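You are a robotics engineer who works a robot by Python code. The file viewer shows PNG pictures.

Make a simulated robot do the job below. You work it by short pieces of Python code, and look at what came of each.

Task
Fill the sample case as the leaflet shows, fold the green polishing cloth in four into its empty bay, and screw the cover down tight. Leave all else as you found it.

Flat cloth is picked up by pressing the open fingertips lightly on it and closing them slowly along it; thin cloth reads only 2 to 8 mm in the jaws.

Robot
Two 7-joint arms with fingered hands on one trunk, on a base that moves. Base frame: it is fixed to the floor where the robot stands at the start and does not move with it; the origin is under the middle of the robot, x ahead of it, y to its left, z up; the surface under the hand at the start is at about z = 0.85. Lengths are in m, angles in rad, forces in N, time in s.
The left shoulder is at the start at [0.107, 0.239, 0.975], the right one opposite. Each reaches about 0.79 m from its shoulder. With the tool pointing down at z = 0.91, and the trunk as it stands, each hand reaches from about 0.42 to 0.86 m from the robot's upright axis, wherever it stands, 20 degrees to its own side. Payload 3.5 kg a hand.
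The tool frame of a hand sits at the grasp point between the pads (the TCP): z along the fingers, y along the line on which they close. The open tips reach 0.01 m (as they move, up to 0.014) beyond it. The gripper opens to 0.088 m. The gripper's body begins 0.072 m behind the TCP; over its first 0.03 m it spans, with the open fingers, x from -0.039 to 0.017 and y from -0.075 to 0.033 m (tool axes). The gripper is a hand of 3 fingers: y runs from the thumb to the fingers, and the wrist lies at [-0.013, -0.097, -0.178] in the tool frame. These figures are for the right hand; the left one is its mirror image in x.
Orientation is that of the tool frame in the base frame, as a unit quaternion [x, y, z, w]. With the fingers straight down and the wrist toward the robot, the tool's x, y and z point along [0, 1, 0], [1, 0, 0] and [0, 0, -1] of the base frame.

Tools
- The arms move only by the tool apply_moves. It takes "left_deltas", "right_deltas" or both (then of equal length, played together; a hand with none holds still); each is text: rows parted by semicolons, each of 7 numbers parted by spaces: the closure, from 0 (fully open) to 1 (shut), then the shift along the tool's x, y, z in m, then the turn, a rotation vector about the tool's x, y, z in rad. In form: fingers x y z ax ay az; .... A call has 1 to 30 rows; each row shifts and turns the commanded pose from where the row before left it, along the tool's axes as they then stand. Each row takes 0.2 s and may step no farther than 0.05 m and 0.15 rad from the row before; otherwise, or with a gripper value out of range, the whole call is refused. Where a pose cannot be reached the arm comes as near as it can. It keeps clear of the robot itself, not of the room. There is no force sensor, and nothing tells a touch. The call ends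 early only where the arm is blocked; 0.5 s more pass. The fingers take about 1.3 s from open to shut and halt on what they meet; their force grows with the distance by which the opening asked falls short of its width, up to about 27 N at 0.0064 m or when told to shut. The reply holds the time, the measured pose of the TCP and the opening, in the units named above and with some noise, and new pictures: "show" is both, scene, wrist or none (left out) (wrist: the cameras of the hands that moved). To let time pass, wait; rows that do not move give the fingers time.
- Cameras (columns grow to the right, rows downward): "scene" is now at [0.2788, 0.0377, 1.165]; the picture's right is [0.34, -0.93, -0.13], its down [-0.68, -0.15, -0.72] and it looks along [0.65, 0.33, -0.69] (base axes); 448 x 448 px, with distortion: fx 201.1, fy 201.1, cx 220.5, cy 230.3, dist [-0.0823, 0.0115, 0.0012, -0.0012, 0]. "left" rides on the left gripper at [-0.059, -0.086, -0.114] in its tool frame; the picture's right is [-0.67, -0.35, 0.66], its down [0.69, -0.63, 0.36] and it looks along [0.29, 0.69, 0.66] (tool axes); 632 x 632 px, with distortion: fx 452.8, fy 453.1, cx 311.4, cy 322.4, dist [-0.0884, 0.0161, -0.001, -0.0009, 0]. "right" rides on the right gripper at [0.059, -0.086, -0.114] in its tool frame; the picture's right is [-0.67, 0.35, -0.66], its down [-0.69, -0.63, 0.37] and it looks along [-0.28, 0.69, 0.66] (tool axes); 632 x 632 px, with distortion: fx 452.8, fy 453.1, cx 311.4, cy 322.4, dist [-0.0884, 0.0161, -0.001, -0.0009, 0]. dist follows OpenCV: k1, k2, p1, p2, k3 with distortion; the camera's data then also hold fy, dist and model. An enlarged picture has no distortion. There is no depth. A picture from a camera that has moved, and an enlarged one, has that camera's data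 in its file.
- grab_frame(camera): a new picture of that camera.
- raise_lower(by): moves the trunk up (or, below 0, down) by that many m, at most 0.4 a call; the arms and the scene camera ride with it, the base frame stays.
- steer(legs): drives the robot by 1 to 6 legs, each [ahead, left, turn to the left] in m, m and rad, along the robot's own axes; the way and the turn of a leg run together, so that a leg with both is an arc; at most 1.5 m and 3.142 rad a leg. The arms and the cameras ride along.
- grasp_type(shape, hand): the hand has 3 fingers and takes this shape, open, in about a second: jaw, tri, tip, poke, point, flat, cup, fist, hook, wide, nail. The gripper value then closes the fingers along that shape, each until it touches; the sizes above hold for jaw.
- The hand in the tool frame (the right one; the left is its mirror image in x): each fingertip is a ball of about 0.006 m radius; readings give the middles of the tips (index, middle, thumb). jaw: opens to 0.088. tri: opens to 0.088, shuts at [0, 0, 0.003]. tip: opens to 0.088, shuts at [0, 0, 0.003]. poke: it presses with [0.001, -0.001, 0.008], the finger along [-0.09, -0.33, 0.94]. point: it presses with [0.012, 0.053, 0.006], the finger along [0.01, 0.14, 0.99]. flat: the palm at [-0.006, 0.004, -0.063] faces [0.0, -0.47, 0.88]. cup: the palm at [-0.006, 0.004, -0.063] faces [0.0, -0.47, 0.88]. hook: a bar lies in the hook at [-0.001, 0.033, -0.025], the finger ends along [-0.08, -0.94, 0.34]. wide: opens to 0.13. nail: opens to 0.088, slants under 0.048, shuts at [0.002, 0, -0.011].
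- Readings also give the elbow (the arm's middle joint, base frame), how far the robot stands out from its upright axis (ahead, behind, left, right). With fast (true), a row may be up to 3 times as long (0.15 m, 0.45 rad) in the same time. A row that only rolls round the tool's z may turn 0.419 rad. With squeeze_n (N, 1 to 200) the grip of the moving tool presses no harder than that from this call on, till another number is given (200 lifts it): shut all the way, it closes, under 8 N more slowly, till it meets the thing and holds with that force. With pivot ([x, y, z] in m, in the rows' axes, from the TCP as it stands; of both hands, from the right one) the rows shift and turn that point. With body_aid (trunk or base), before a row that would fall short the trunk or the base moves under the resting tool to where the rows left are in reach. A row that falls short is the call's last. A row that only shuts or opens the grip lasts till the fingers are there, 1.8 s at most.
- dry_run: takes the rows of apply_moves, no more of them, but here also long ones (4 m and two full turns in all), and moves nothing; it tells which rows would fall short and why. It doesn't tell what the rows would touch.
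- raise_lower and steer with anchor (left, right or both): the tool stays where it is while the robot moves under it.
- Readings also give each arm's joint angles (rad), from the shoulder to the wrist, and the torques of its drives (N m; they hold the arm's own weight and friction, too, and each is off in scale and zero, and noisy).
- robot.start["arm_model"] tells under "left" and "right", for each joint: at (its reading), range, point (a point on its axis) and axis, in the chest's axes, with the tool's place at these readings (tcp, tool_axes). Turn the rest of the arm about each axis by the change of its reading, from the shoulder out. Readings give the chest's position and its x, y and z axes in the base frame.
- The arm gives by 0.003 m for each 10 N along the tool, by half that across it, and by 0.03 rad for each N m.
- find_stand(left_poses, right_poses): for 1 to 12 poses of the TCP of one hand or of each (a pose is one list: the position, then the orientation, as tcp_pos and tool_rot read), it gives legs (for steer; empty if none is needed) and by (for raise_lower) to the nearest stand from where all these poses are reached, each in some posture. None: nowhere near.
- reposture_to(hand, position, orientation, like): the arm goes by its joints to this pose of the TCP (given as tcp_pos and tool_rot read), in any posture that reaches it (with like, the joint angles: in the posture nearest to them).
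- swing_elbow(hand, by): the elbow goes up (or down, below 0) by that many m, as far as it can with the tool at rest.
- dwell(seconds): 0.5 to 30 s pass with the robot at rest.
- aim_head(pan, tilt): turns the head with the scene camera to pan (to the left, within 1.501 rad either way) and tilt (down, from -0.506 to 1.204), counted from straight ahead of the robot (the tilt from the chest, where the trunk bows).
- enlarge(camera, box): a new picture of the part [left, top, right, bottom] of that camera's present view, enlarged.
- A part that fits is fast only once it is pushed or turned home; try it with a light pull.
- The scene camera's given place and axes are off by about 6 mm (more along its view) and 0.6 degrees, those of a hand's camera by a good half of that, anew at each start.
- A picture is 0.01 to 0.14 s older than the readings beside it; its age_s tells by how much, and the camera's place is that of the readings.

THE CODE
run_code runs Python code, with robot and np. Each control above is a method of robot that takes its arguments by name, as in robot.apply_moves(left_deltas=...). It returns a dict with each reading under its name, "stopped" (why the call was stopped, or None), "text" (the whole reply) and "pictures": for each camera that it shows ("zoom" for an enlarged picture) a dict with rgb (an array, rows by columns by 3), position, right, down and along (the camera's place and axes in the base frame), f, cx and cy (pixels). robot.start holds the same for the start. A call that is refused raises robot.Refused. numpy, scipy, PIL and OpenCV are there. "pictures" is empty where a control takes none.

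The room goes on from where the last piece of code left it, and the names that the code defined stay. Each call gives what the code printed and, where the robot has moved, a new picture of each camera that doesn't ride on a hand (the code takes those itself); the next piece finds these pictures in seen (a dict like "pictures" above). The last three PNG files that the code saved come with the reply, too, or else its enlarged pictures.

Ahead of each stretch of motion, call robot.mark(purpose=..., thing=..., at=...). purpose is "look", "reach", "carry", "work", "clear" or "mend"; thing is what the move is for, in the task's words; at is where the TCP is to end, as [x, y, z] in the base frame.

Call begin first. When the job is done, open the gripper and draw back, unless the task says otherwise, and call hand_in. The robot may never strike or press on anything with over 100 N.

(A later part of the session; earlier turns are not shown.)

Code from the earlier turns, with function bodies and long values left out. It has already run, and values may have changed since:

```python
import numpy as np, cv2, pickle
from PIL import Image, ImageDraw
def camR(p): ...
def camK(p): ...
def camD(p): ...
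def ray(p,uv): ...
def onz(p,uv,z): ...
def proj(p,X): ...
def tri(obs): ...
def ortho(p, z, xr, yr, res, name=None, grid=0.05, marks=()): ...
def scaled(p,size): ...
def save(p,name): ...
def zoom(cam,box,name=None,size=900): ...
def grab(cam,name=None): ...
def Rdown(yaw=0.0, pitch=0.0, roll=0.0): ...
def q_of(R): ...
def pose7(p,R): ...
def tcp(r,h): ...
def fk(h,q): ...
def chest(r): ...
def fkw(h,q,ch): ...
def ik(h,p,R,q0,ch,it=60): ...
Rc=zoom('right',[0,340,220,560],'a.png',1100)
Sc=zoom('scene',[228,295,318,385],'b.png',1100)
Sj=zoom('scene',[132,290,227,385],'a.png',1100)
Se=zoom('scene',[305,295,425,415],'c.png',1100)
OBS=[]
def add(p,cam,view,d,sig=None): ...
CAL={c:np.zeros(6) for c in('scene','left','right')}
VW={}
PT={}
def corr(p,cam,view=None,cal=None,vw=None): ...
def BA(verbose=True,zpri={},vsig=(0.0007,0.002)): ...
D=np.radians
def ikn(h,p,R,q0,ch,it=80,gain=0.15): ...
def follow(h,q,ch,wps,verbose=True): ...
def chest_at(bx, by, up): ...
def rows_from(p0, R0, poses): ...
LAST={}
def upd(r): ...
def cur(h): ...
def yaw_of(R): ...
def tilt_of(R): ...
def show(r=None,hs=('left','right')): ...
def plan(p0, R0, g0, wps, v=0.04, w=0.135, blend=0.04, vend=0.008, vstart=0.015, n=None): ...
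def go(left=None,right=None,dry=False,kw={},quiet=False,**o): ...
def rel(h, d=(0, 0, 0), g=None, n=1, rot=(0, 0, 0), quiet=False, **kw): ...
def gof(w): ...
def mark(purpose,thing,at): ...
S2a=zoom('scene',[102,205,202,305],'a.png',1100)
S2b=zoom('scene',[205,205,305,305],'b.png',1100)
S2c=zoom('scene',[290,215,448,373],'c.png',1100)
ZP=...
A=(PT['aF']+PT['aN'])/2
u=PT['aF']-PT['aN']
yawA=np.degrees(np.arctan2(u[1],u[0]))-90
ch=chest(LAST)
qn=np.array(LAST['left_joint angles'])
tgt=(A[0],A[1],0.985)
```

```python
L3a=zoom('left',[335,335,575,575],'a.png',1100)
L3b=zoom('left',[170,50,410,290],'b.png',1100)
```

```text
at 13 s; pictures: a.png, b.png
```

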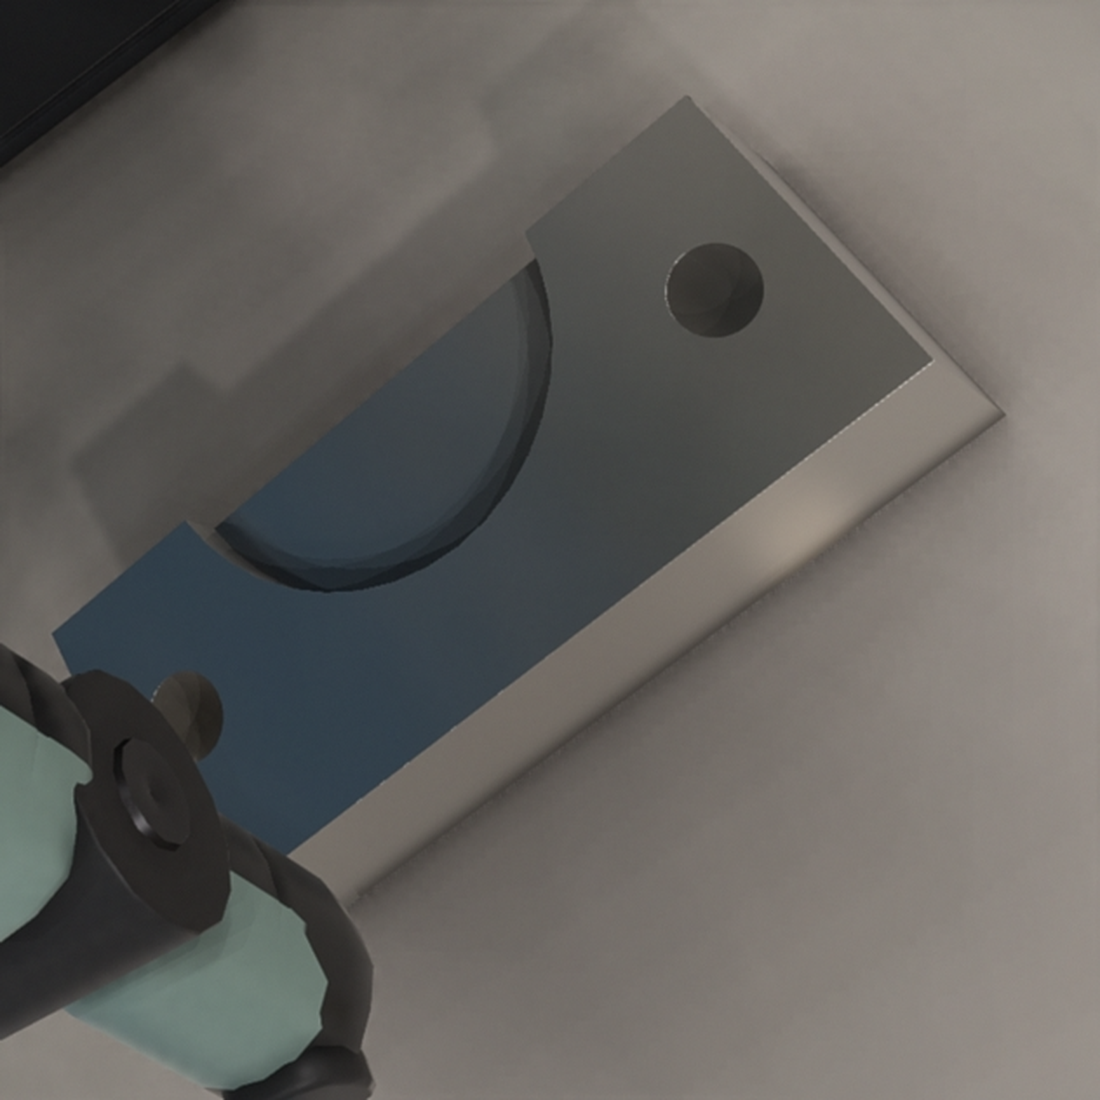

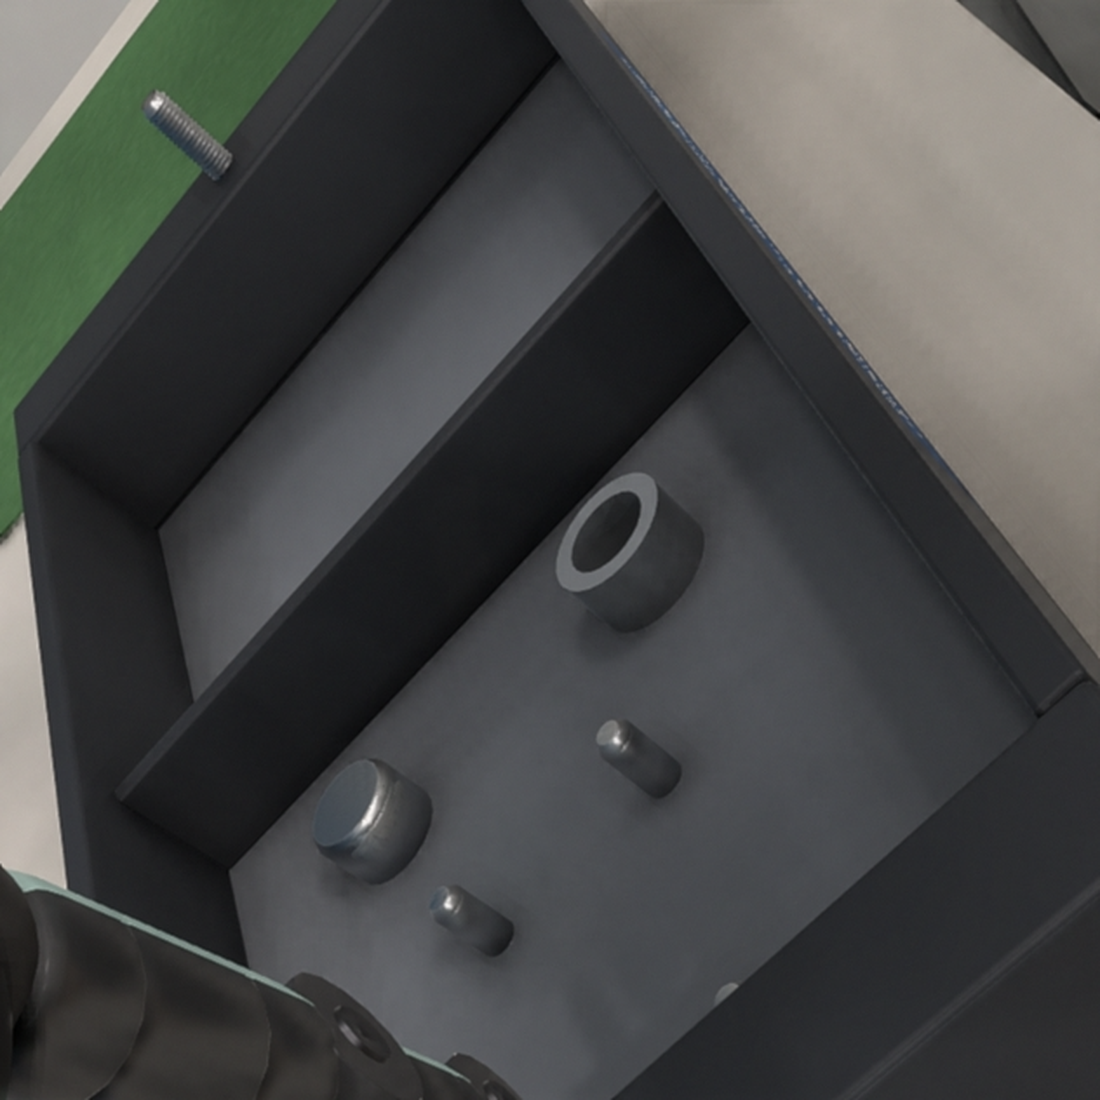

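```python
add(L3a,'left','L3',dict(aN=(715,290),aNR=(689,96),aNL=(932,360),aFR=(52,634),aNLb=(1005,413)),2)
add(S2a,'scene','S2',dict(aNLb=(839,757)))
add(Sj,'scene','S1',dict(aNLb=(787,617)))
add(L3b,'left','L3',dict(studR=(153,100),cFR=(15,412),sock=(607,532),peg=(346,806),pNR=(610,733),pFR=(441,900),bayFR=(159,529),divF=(230,871)),2)
add(S2c,'scene','S2',dict(bayFR=(331,268)));add(Se,'scene','S1',dict(bayFR=(517,377)))
add(S2b,'scene','S2',dict(divF=(937,437)));add(Sc,'scene','S1',dict(divF=(973,375)))
BA(zpri=ZP,vsig=(0.001,0.002))
for n in 'aF aN aNR aNL aFR aFL aNLb bNRb bF bN pFL pFR pNL pNR sock peg studL studR bayFR divF cFL cNL'.split(): print(n,PT[n])
q=corr(L3a,'left','L3');zt=PT['aN'][2]
print('recess ends',onz(q,(526,233),zt),onz(q,(187,521),zt))
for z in(zt-0.004,zt-0.005,zt-0.006):print(z,onz(q,(537,259),z),onz(q,(216,529),z))
print('hole dia',np.linalg.norm(onz(q,(665,290),zt)-onz(q,(764,290),zt)))
q=corr(Rc,'right','R1');print('pin dia',np.linalg.norm(onz(q,(566,657),0.873)-onz(q,(584,696),0.873)))
print('sock inner',np.linalg.norm(onz(q,(702,892),.8744)-onz(q,(791,892),.8744)))
print(LAST['left_fingertips'])
```

```text
scene [ 0.0013 -0.002  -0.0015  0.0055 -0.0079 -0.0056]
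left [ 0.0013 -0.      0.0029  0.0014  0.0007  0.0018]
right [-0.0002 -0.0029  0.0016  0.0007 -0.0018 -0.0006]
L0 [-0.0003  0.0002 -0.0008 -0.0013 -0.0027 -0.0005]
L1 [-0.     -0.0001  0.0003  0.0018 -0.0003  0.0001]
L3 [ 0.0005 -0.0001  0.0007 -0.0002  0.0034  0.0008]
R0 [ 0.0005 -0.0001  0.     -0.      0.0004  0.0006]
R1 [-0.0006 -0.0002  0.0001  0.0001 -0.0007 -0.0007]
S1 [-0.0001  0.      0.0004  0.0001 -0.0002 -0.0006]
S2 [ 0.0002 -0.0001 -0.0004  0.0003 -0.0003  0.0002]
  res L0 bF [-2.7  1.1]
aF [0.5804 0.6953 0.8753]
aN [0.5075 0.6818 0.8753]
aNR [0.5003 0.6622 0.8753]
aNL [0.4936 0.6972 0.8752]
aFR [0.5946 0.6799 0.8753]
aFL [0.5877 0.7148 0.8753]
aNLb [0.4933 0.6976 0.8526]
bNRb [0.4795 0.8863 0.8514]
bF [0.5589 0.9206 0.8752]
bN [0.4861 0.906  0.8753]
pFL [0.6055 0.5476 0.8752]
pFR [0.6094 0.4738 0.8752]
pNL [0.5618 0.5452 0.8753]
pNR [0.5654 0.4715 0.8752]
sock [0.552  0.4187 0.8734]
peg [0.6285 0.4226 0.8726]
studL [0.5815 0.5893 0.9247]
studR [0.6012 0.2004 0.9247]
bayFR [0.6859 0.2197 0.86  ]
divF [0.677  0.3848 0.8599]
cFL [0.6723 0.6081 0.8999]
cNL [0.4887 0.5986 0.9   ]
recess ends [0.522  0.6663 0.8753] [0.5725 0.6758 0.8753]
0.8712966108340834 [0.5233 0.6676 0.8713] [0.5714 0.6766 0.8713]
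0.8702966108340834 [0.5236 0.6672 0.8703] [0.5719 0.6762 0.8703]
0.8692966108340834 [0.5238 0.6667 0.8693] [0.5724 0.6758 0.8693]
hole dia 0.009733751033901866
pin dia 0.008302031962663407
sock inner 0.017943861979931832
[[-0.0047, 0.0489, 0.0018], [0.0086, 0.0503, 0.0036], [-0.0004, -0.051, 0.0008]]
at 13 s; pictures: none, as the robot has not moved
```

```python
A=(PT['aF']+PT['aN'])/2;u=PT['aF']-PT['aN'];yawA=np.degrees(np.arctan2(u[1],u[0]))-90
g=(A[0]-0.001,A[1],0.8655)
mark('reach','soft jaw',g)
go(left=[(0.35,g,Rdown(D(yawA)))],v=0.03)
r=rel('left',g=1.0);print(r['left_fingertips'])
L4=grab('left','l.png')
p=zoom('scene',[150,205,230,285],'a.png',900)
```

```text
left [0.5433 0.6886 0.8658] yaw -79.56 lean [ 0.12 -0.1 ] open 0.0537 q [0.611, 1.244, -0.887, 2.04, 1.833, -0.962, -0.445] elb [0.3399, 0.9832, 1.1135]
t 14.7 stopped None base [0.1788, 0.4778, 0.012] chest [0.1758, 0.4781, 1.1997]
left [0.5434 0.6887 0.8659] yaw -79.56 lean [ 0.12 -0.1 ] open 0.0 q [0.613, 1.244, -0.887, 2.04, 1.833, -0.963, -0.443] elb [0.3399, 0.9832, 1.1135]
t 17.2 stopped None base [0.1788, 0.4778, 0.012] chest [0.1758, 0.4781, 1.1997]
[[-0.0054, -0.0005, 0.0032], [0.0087, 0.0007, 0.0023], [0.0008, -0.0061, 0.0019]]
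at 17 s; pictures: scene, l.png, a.png
```

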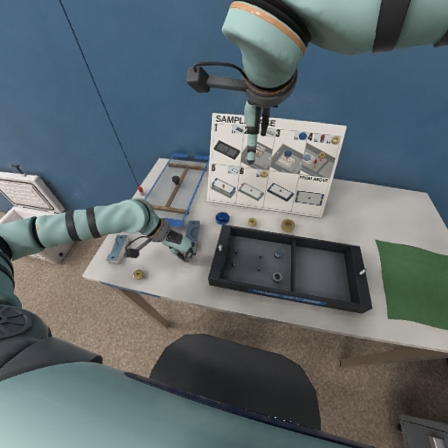

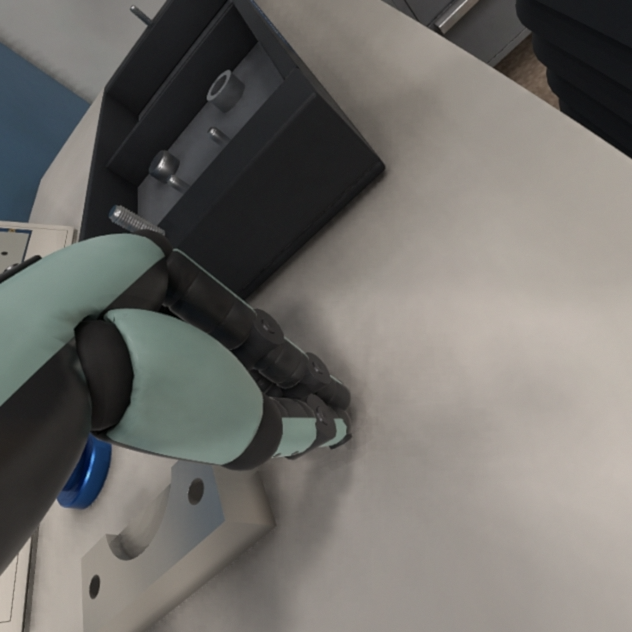

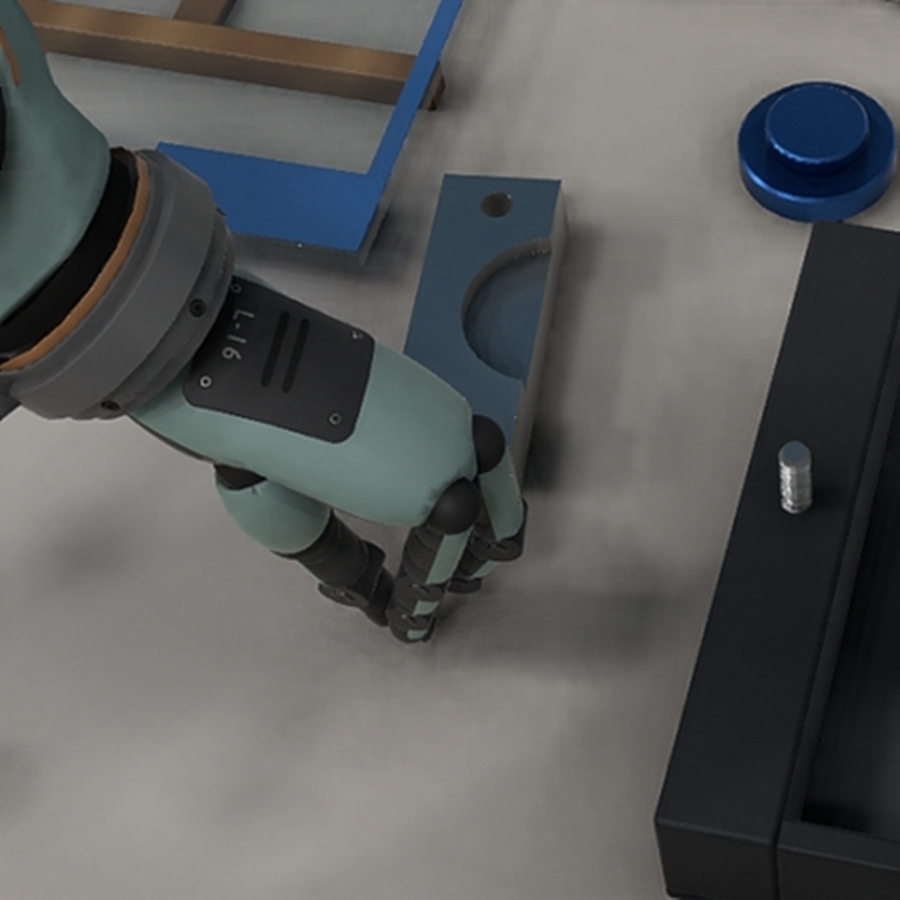

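```python
q=corr(p,'scene','S2');zt=PT['aN'][2]
for n,uv in dict(aF=(497,205),aFL=(444,174),aFR=(561,180),plug=(816,122),vNR=(359,250),studL=(795,452)).items():
    print(n,onz(q,uv,PT[n][2]),PT[n])
q=corr(L4,'left')
for uv in[(196,491),(95,587),(226,520)]:print(onz(q,uv,zt))
L4a=zoom('left',[60,400,292,632],'a.png',1000)
L4b=zoom('left',[220,300,400,480],'b.png',1000)
```

```text
aF [0.6738 0.7085 0.8753] [0.5804 0.6953 0.8753]
aFL [0.6813 0.7283 0.8753] [0.5877 0.7148 0.8753]
aFR [0.6878 0.6929 0.8753] [0.5946 0.6799 0.8753]
plug [0.7321 0.6246 0.8716] [0.7315 0.6247 0.8716]
vNR [0.6504 0.7446 0.871 ] [0.65   0.7446 0.871 ]
studL [0.5813 0.589  0.9247] [0.5815 0.5893 0.9247]
[0.6031 0.6947 0.8753]
[0.6769 0.7083 0.8753]
[0.5886 0.7106 0.8753]
at 17 s; pictures: a.png, b.png
```

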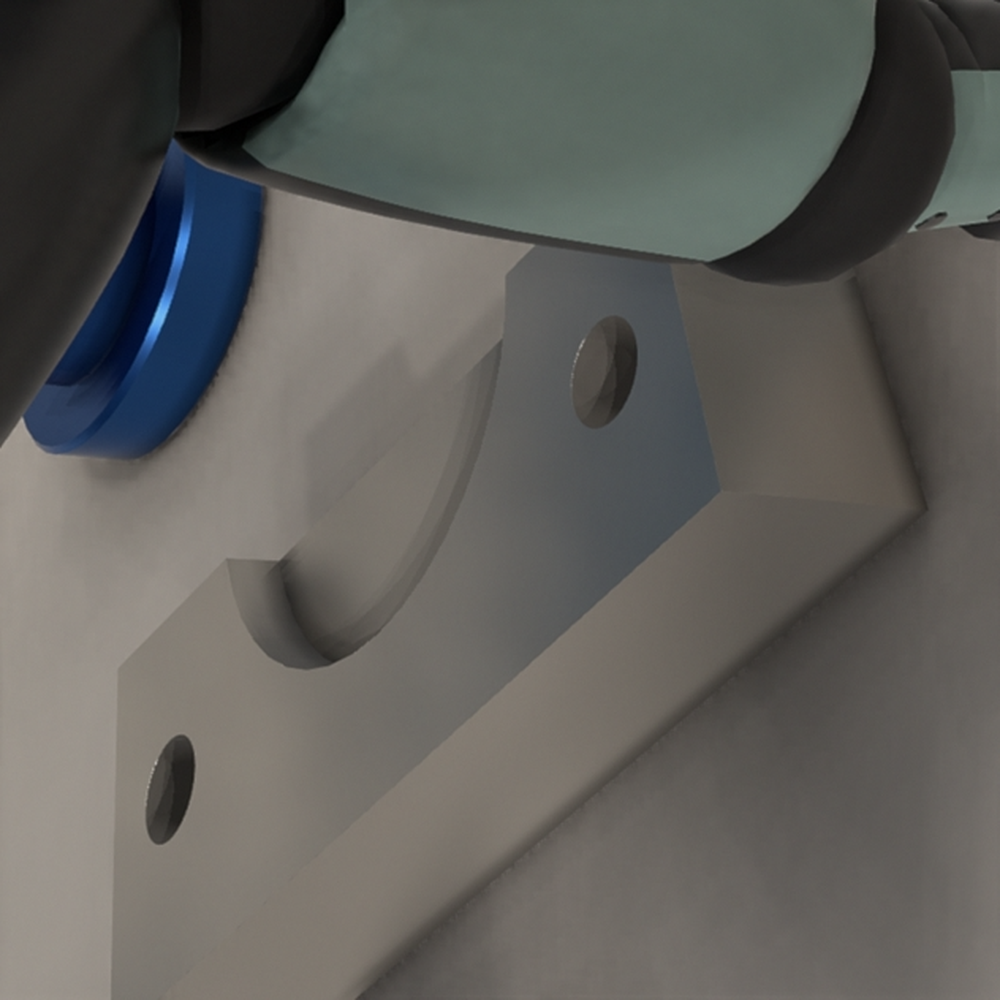

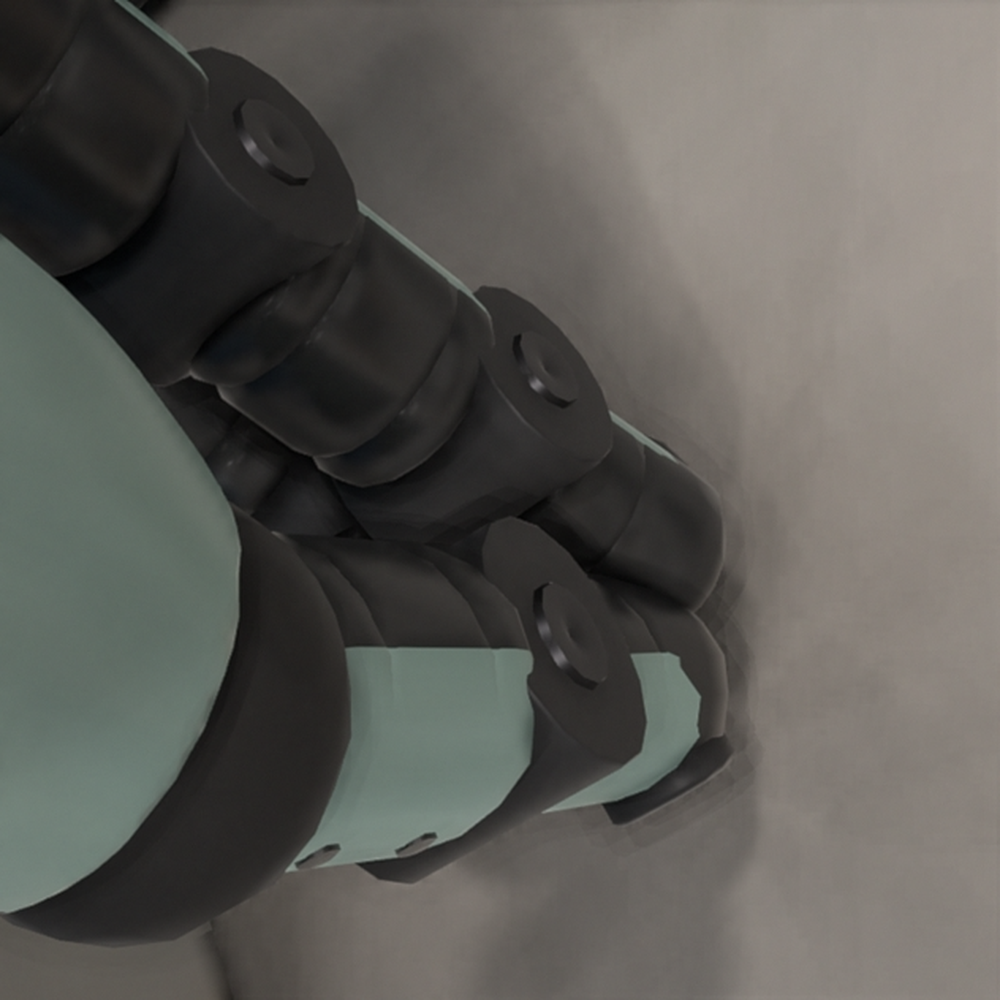

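```python
for o in list(OBS):
    if o[3][0]=='a': pass
aN2=np.array([0.6020,0.6950,0.8753]);aF2=np.array([0.6750,0.7085,0.8753]);A=(aN2+aF2)/2
g=(A[0]-0.001,A[1],0.8645)
mark('mend','soft jaw',g)
r=rel('left',g=0.36)
go(left=[(0.36,g,Rdown(D(yawA)))],v=0.03)
print(LAST['left_fingertips'])
L4=grab('left','b.png')
r=rel('left',g=1.0,squeeze_n=6);print(r['left_fingertips'])
L4=grab('left','l.png')
p=zoom('scene',[150,185,230,265],'a.png',900)
```

```text
left [0.5434 0.6887 0.8659] yaw -79.56 lean [ 0.12 -0.1 ] open 0.0569 q [0.613, 1.244, -0.887, 2.04, 1.833, -0.963, -0.443] elb [0.3399, 0.9832, 1.1135]
t 18.5 stopped None base [0.1788, 0.4778, 0.012] chest [0.1758, 0.4781, 1.1997]
left [0.6385 0.7013 0.865 ] yaw -79.56 lean [ 0.01 -0.11] open 0.0568 q [0.778, 1.068, -0.885, 1.644, 2.04, -1.138, -0.621] elb [0.3891, 0.9508, 1.0979]
t 19.9 stopped None base [0.1788, 0.4778, 0.012] chest [0.1764, 0.478, 1.1997]
[[-0.0048, 0.0342, 0.0028], [0.0094, 0.0339, 0.0036], [0.0, -0.0351, 0.0033]]
left [0.6384 0.7013 0.8651] yaw -79.56 lean [ 0.12 -0.1 ] open 0.0309 q [0.778, 1.068, -0.885, 1.646, 2.039, -1.136, -0.62] elb [0.3891, 0.9508, 1.0979]
t 21.5 stopped None base [0.1788, 0.4778, 0.012] chest [0.1763, 0.478, 1.1997]
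[[-0.0043, 0.0212, 0.0037], [0.009, 0.0217, 0.0038], [0.0006, -0.0233, 0.0028]]
at 22 s; pictures: scene, b.png, l.png, a.png
```

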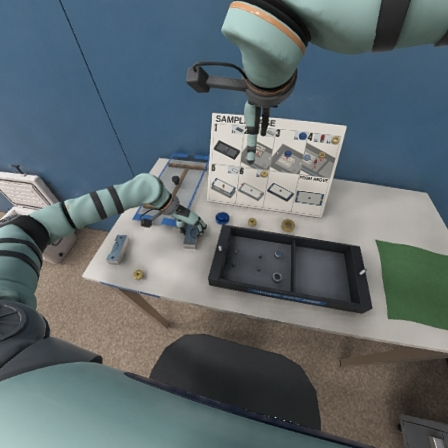

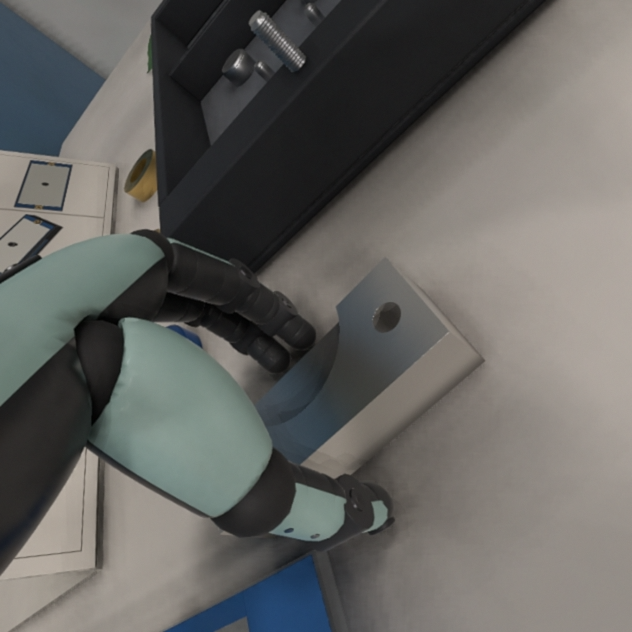

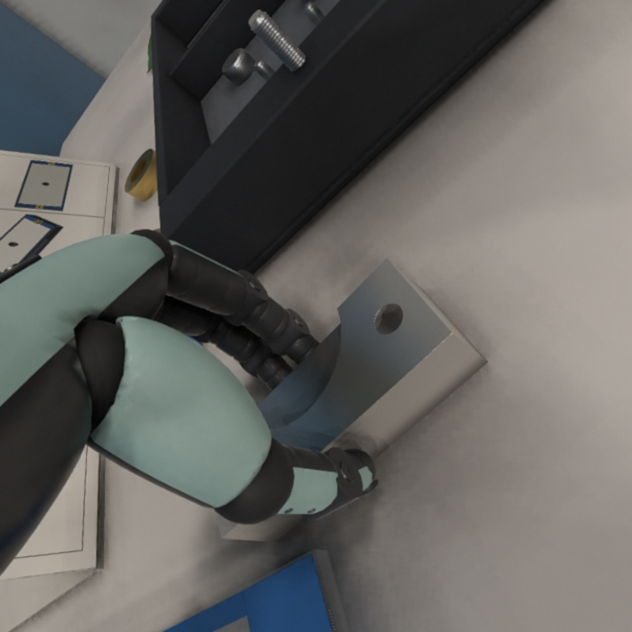

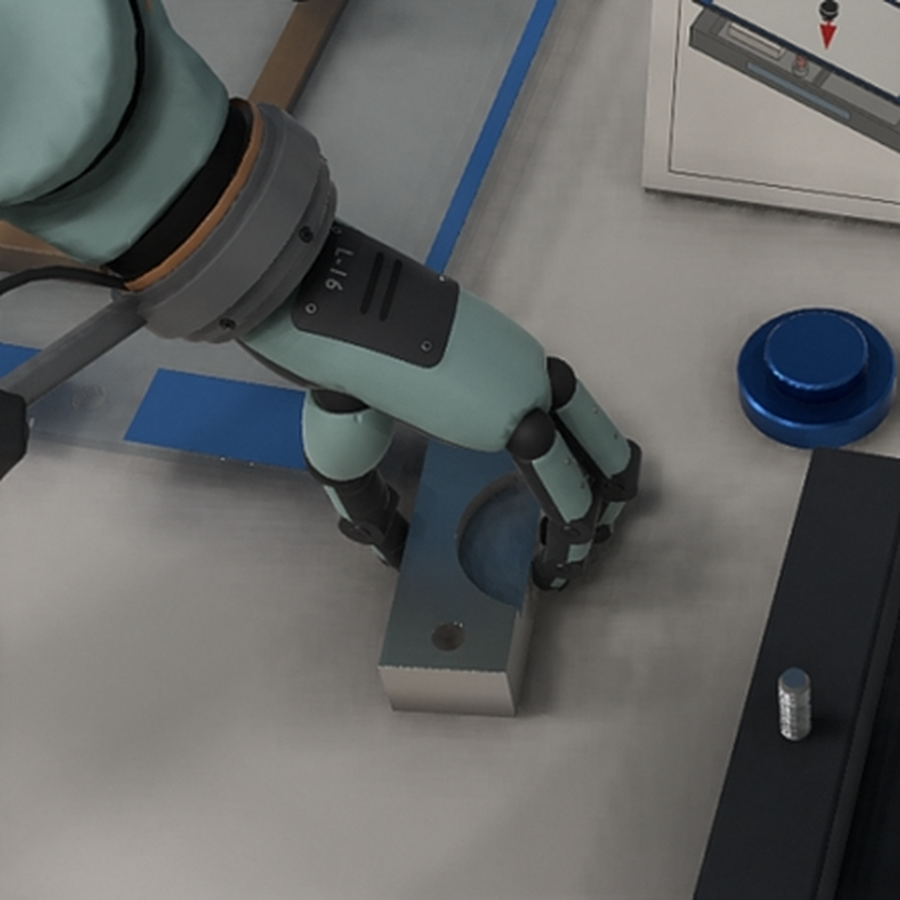

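```python
t0=np.array(LAST['left_joint torques'])
mark('carry','soft jaw',(0.5636,0.5083,0.9))
r=rel('left',d=(0,0,0.03),n=3);print(r['left_fingertips'],t0,r['left_joint torques'])
L5=grab('left','l.png')
p=zoom('scene',[150,185,230,265],'a.png',900)
```

```text
left [0.6373 0.7009 0.8947] yaw -79.45 lean [-0.15  0.33] open 0.0302 q [0.822, 1.114, -0.878, 1.7, 2.072, -1.175, -0.552] elb [0.3926, 0.9554, 1.1165]
t 22.5 stopped None base [0.1788, 0.4778, 0.012] chest [0.1773, 0.4788, 1.1989]
[[-0.0047, 0.0208, 0.0033], [0.009, 0.0217, 0.0038], [0.0006, -0.0233, 0.0028]] [10.77  6.37  5.27  1.6   0.25  0.21  0.05] [11.13, 6.71, 6.2, 1.23, 0.47, 0.35, 0.01]
at 23 s; pictures: scene, l.png, a.png
```

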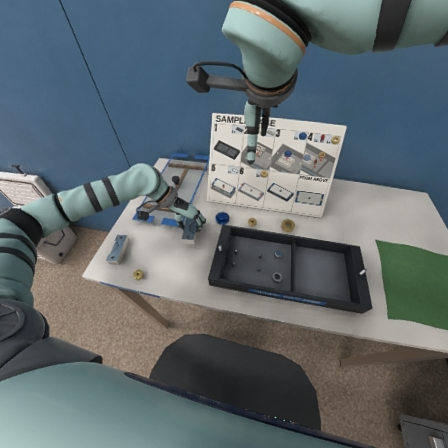

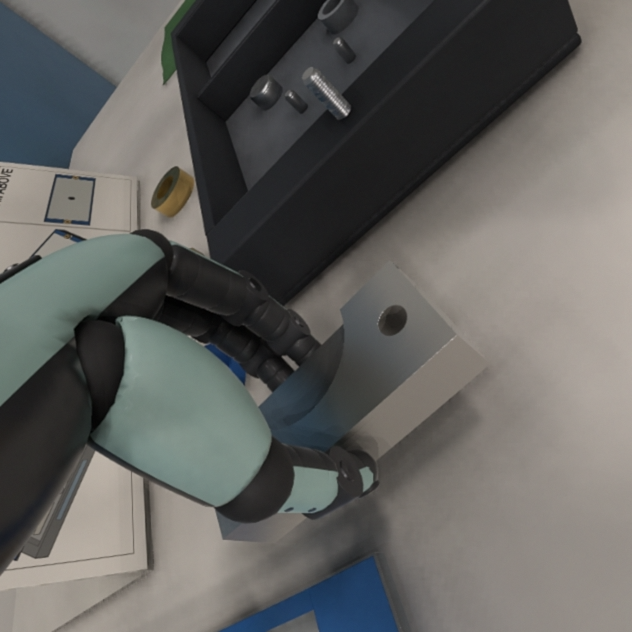

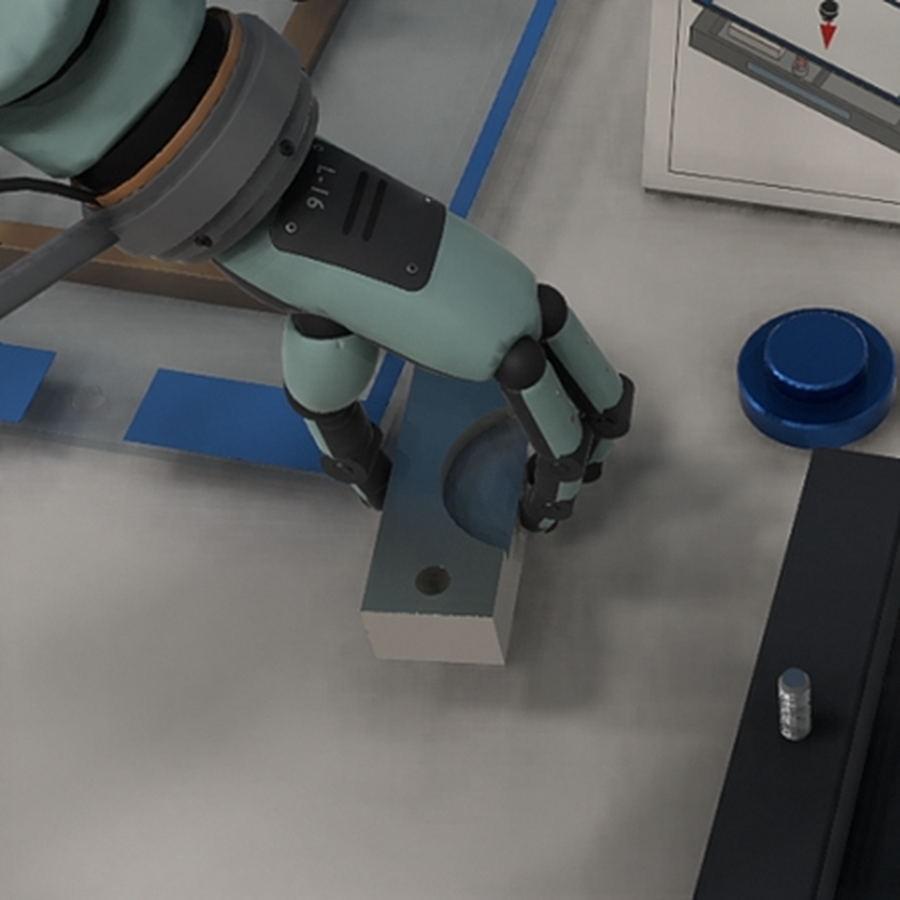

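```python
ux=(PT['pFL']+PT['pFR']-PT['pNL']-PT['pNR']);uy=(PT['pFL']-PT['pFR']+PT['pNL']-PT['pNR'])
yawC=np.degrees(np.arctan2(-uy[0],uy[1]));print(yawC,np.degrees(np.arctan2(ux[1],ux[0])))
N=(PT['pNL']+PT['pNR'])/2;print(N)
WLm=[(1,(0.62,0.68,0.965),Rdown(D(-60))),(1,(0.57,0.53,0.965),Rdown(D(-5))),(1,(N[0],N[1],0.915),Rdown(D(yawC)))]
for y in(30,50,70):
    go(left=WLm,right=[(0.2,(0.64,0.33,1.15),Rdown(D(y/2))),(0.3,(0.66,0.26,1.0),Rdown(D(y)))],dry=True)
```

```text
2.894274019459157 3.138695651976869
[0.5636 0.5083 0.8752]
14 rows
every row is in reach
left fingertips at the last pose, as now bent (base frame): [[0.585, 0.505, 0.913], [0.586, 0.519, 0.913], [0.541, 0.508, 0.913]]
right fingertips at the last pose, as now bent (base frame): [[0.698, 0.289, 0.999], [0.706, 0.278, 0.998], [0.615, 0.236, 1.0]]
14 rows
right hand would fall short: row 12, 13, 14 (row 12: joint 7 at its end (1 is at the shoulder); short by 0.018 m and 0.07 rad; another posture of the arm reaches the last pose; with body_aid the robot looks for a place from which the rows are in reach)
left fingertips at the last pose, as now bent (base frame): [[0.585, 0.505, 0.913], [0.586, 0.519, 0.913], [0.541, 0.508, 0.913]]
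right fingertips at the last pose, as now bent (base frame): [[0.686, 0.301, 0.999], [0.697, 0.293, 0.998], [0.626, 0.222, 1.0]]
14 rows
right hand would fall short: row 8, 9, 10, 11, 12, 13, 14 (row 8: joint 7 at its end (1 is at the shoulder); short by 0.012 m and 0.052 rad; another posture of the arm reaches the last pose; with body_aid the robot looks for a place from which the rows are in reach)
left fingertips at the last pose, as now bent (base frame): [[0.585, 0.505, 0.913], [0.586, 0.519, 0.913], [0.541, 0.508, 0.913]]
right fingertips at the last pose, as now bent (base frame): [[0.67, 0.308, 0.999], [0.684, 0.304, 0.998], [0.641, 0.214, 1.0]]
at 23 s; pictures: scene
```

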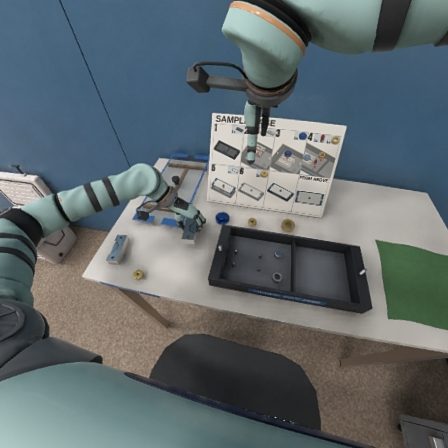

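```python
ch=chest(LAST);qn=np.array(LAST['right_joint angles'])
tgt=(0.64,0.26,1.0)
for q0 in([1.3,1.2,-1.4,1.9,1.5,-0.8,-0.2],[1.0,1.0,-1.0,1.9,1.5,-1.1,0.0]):
    q,e=ik('right',np.array(tgt),Rdown(D(75)),q0,ch);print(np.round(q,2),e)
    for t in np.linspace(0,1,9):
        p,R,P,_=fkw('right',qn+(q-qn)*t,ch);print('  ',np.round(p,3),np.round(R[:,2],2),np.round(P[3],2),'cam',np.round(p+R@[0.059,-0.086,-0.114],2))
```

```text
[ 1.33  1.38 -1.34  1.85  2.33 -0.97 -0.51] 4.823034172779026e-05
   [0.638 0.53  1.201] [ 0. -0. -1.] [0.46 0.25 1.43] cam [0.55 0.59 1.31]
   [0.587 0.564 1.18 ] [-0.42  0.43 -0.8 ] [0.48 0.21 1.4 ] cam [0.57 0.57 1.33]
   [0.572 0.594 1.218] [-0.51  0.81 -0.28] [0.49 0.17 1.37] cam [0.62 0.53 1.35]
   [0.619 0.59  1.273] [-0.18  0.95  0.25] [0.49 0.14 1.34] cam [0.68 0.46 1.34]
   [0.706 0.537 1.288] [0.4  0.79 0.46] [0.49 0.1  1.32] cam [0.73 0.38 1.29]
   [0.782 0.448 1.239] [0.88 0.43 0.22] [0.47 0.07 1.29] cam [0.73 0.31 1.21]
   [0.797 0.355 1.142] [ 0.95  0.07 -0.31] [0.46 0.04 1.27] cam [0.69 0.25 1.14]
   [0.74  0.289 1.047] [ 0.59 -0.08 -0.81] [0.43 0.01 1.25] cam [0.62 0.21 1.11]
   [0.64 0.26 1.  ] [ 0. -0. -1.] [ 0.4  -0.01  1.24] cam [0.56 0.19 1.11]
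[ 1.01  1.29 -0.89  1.84  2.21 -1.21 -0.33] 6.790810267604879e-06
   [0.638 0.53  1.201] [ 0. -0. -1.] [0.46 0.25 1.43] cam [0.55 0.59 1.31]
   [0.581 0.58  1.183] [-0.43  0.47 -0.77] [0.48 0.21 1.39] cam [0.57 0.58 1.34]
   [0.566 0.614 1.234] [-0.52  0.83 -0.19] [0.5  0.17 1.35] cam [0.62 0.54 1.36]
   [0.62  0.603 1.298] [-0.16  0.91  0.38] [0.5  0.14 1.31] cam [0.68 0.47 1.35]
   [0.715 0.54  1.313] [0.45 0.69 0.57] [0.5  0.1  1.28] cam [0.73 0.39 1.29]
   [0.793 0.446 1.254] [0.91 0.32 0.26] [0.48 0.07 1.24] cam [0.73 0.31 1.21]
   [0.804 0.355 1.147] [ 0.95  0.02 -0.32] [0.46 0.04 1.21] cam [0.68 0.26 1.14]
   [0.743 0.293 1.048] [ 0.57 -0.08 -0.82] [0.43 0.01 1.19] cam [0.62 0.22 1.11]
   [0.64 0.26 1.  ] [-0. -0. -1.] [ 0.4  -0.01  1.18] cam [0.56 0.19 1.11]
at 23 s; pictures: none, as the robot has not moved
```

```python
mark('carry','soft jaw',(N[0],N[1],0.915))
go(left=WLm,right=[(0.2,(0.65,0.33,1.15),Rdown(D(10))),(0.3,(0.67,0.25,1.02),Rdown(D(20)))],v=0.035,w=0.12,kw={})
print(LAST['left_fingertips'])
L6=grab('left','l.png')
S6a=zoom('scene',[215,215,295,295],'a.png',1000)
```

```text
left [0.5664 0.5078 0.9158] yaw 3.24 lean [-0.16 -0.  ] open 0.0312 q [1.164, 0.574, -1.314, 2.159, 1.299, -2.196, 2.517] elb [0.496, 0.8023, 1.0918]
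right [0.6693 0.2488 1.0217] yaw 19.79 lean [-0.16 -0.03] open 0.0621 q [1.88, 1.408, -1.943, 2.084, -2.164, 0.761, -2.37] elb [0.4021, 0.0129, 1.3181]
t 26.7 stopped None base [0.1788, 0.4778, 0.012] chest [0.1763, 0.4763, 1.1985]
[[-0.0047, 0.0208, 0.0033], [0.009, 0.0217, 0.0038], [0.0007, -0.0249, 0.0021]]
at 27 s; pictures: scene, l.png, a.png
```

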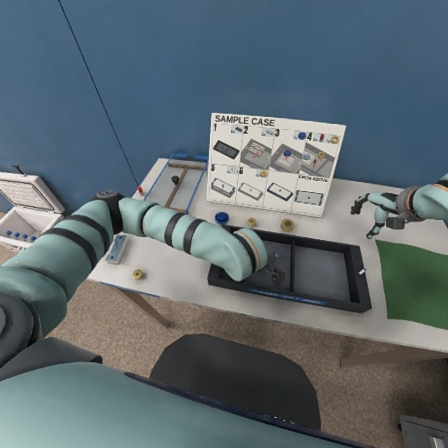

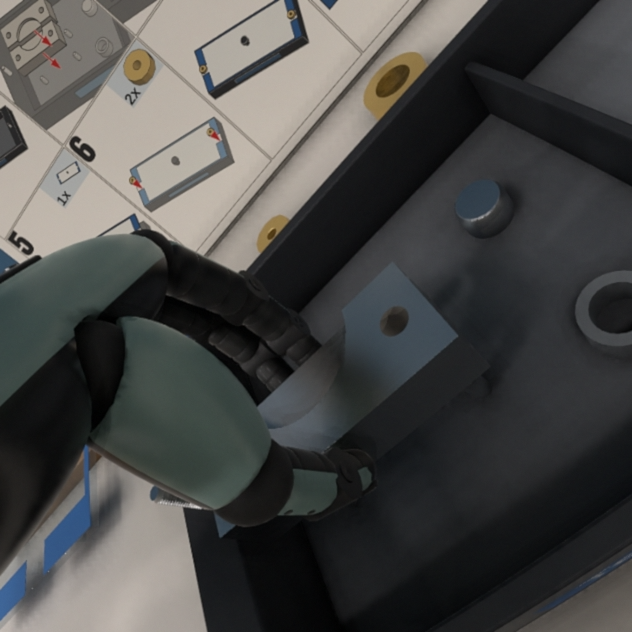

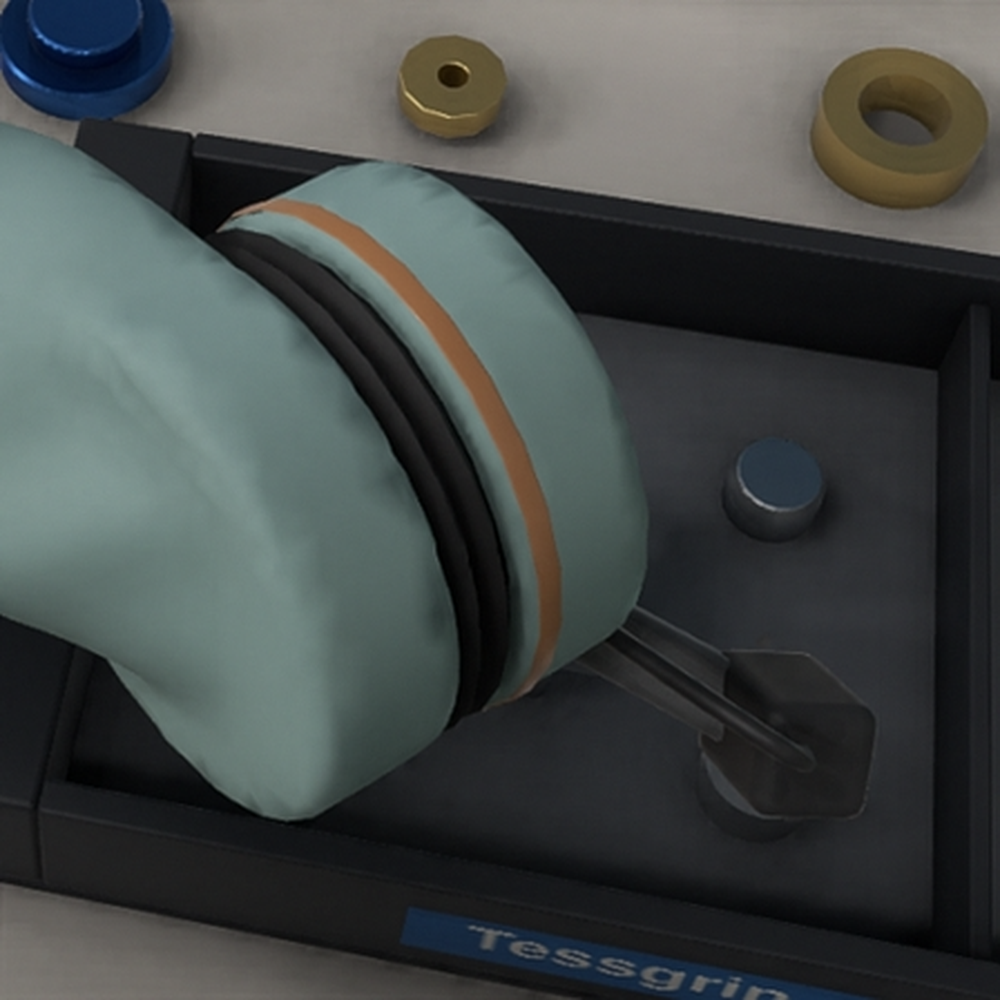

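```python
def bright(p,name,gam=0.6):
    Image.fromarray((255*(p['rgb']/255.)**gam).astype(np.uint8)).save(name)
L6a=zoom('left',[320,240,520,440],None,1100);bright(L6a,'a.png')
L6b=zoom('left',[372,100,632,360],None,1100);bright(L6b,'b.png')
L6c=zoom('left',[130,400,310,580],None,1100);bright(L6c,'c.png')
```

```text
at 27 s; pictures: a.png, b.png, c.png
```

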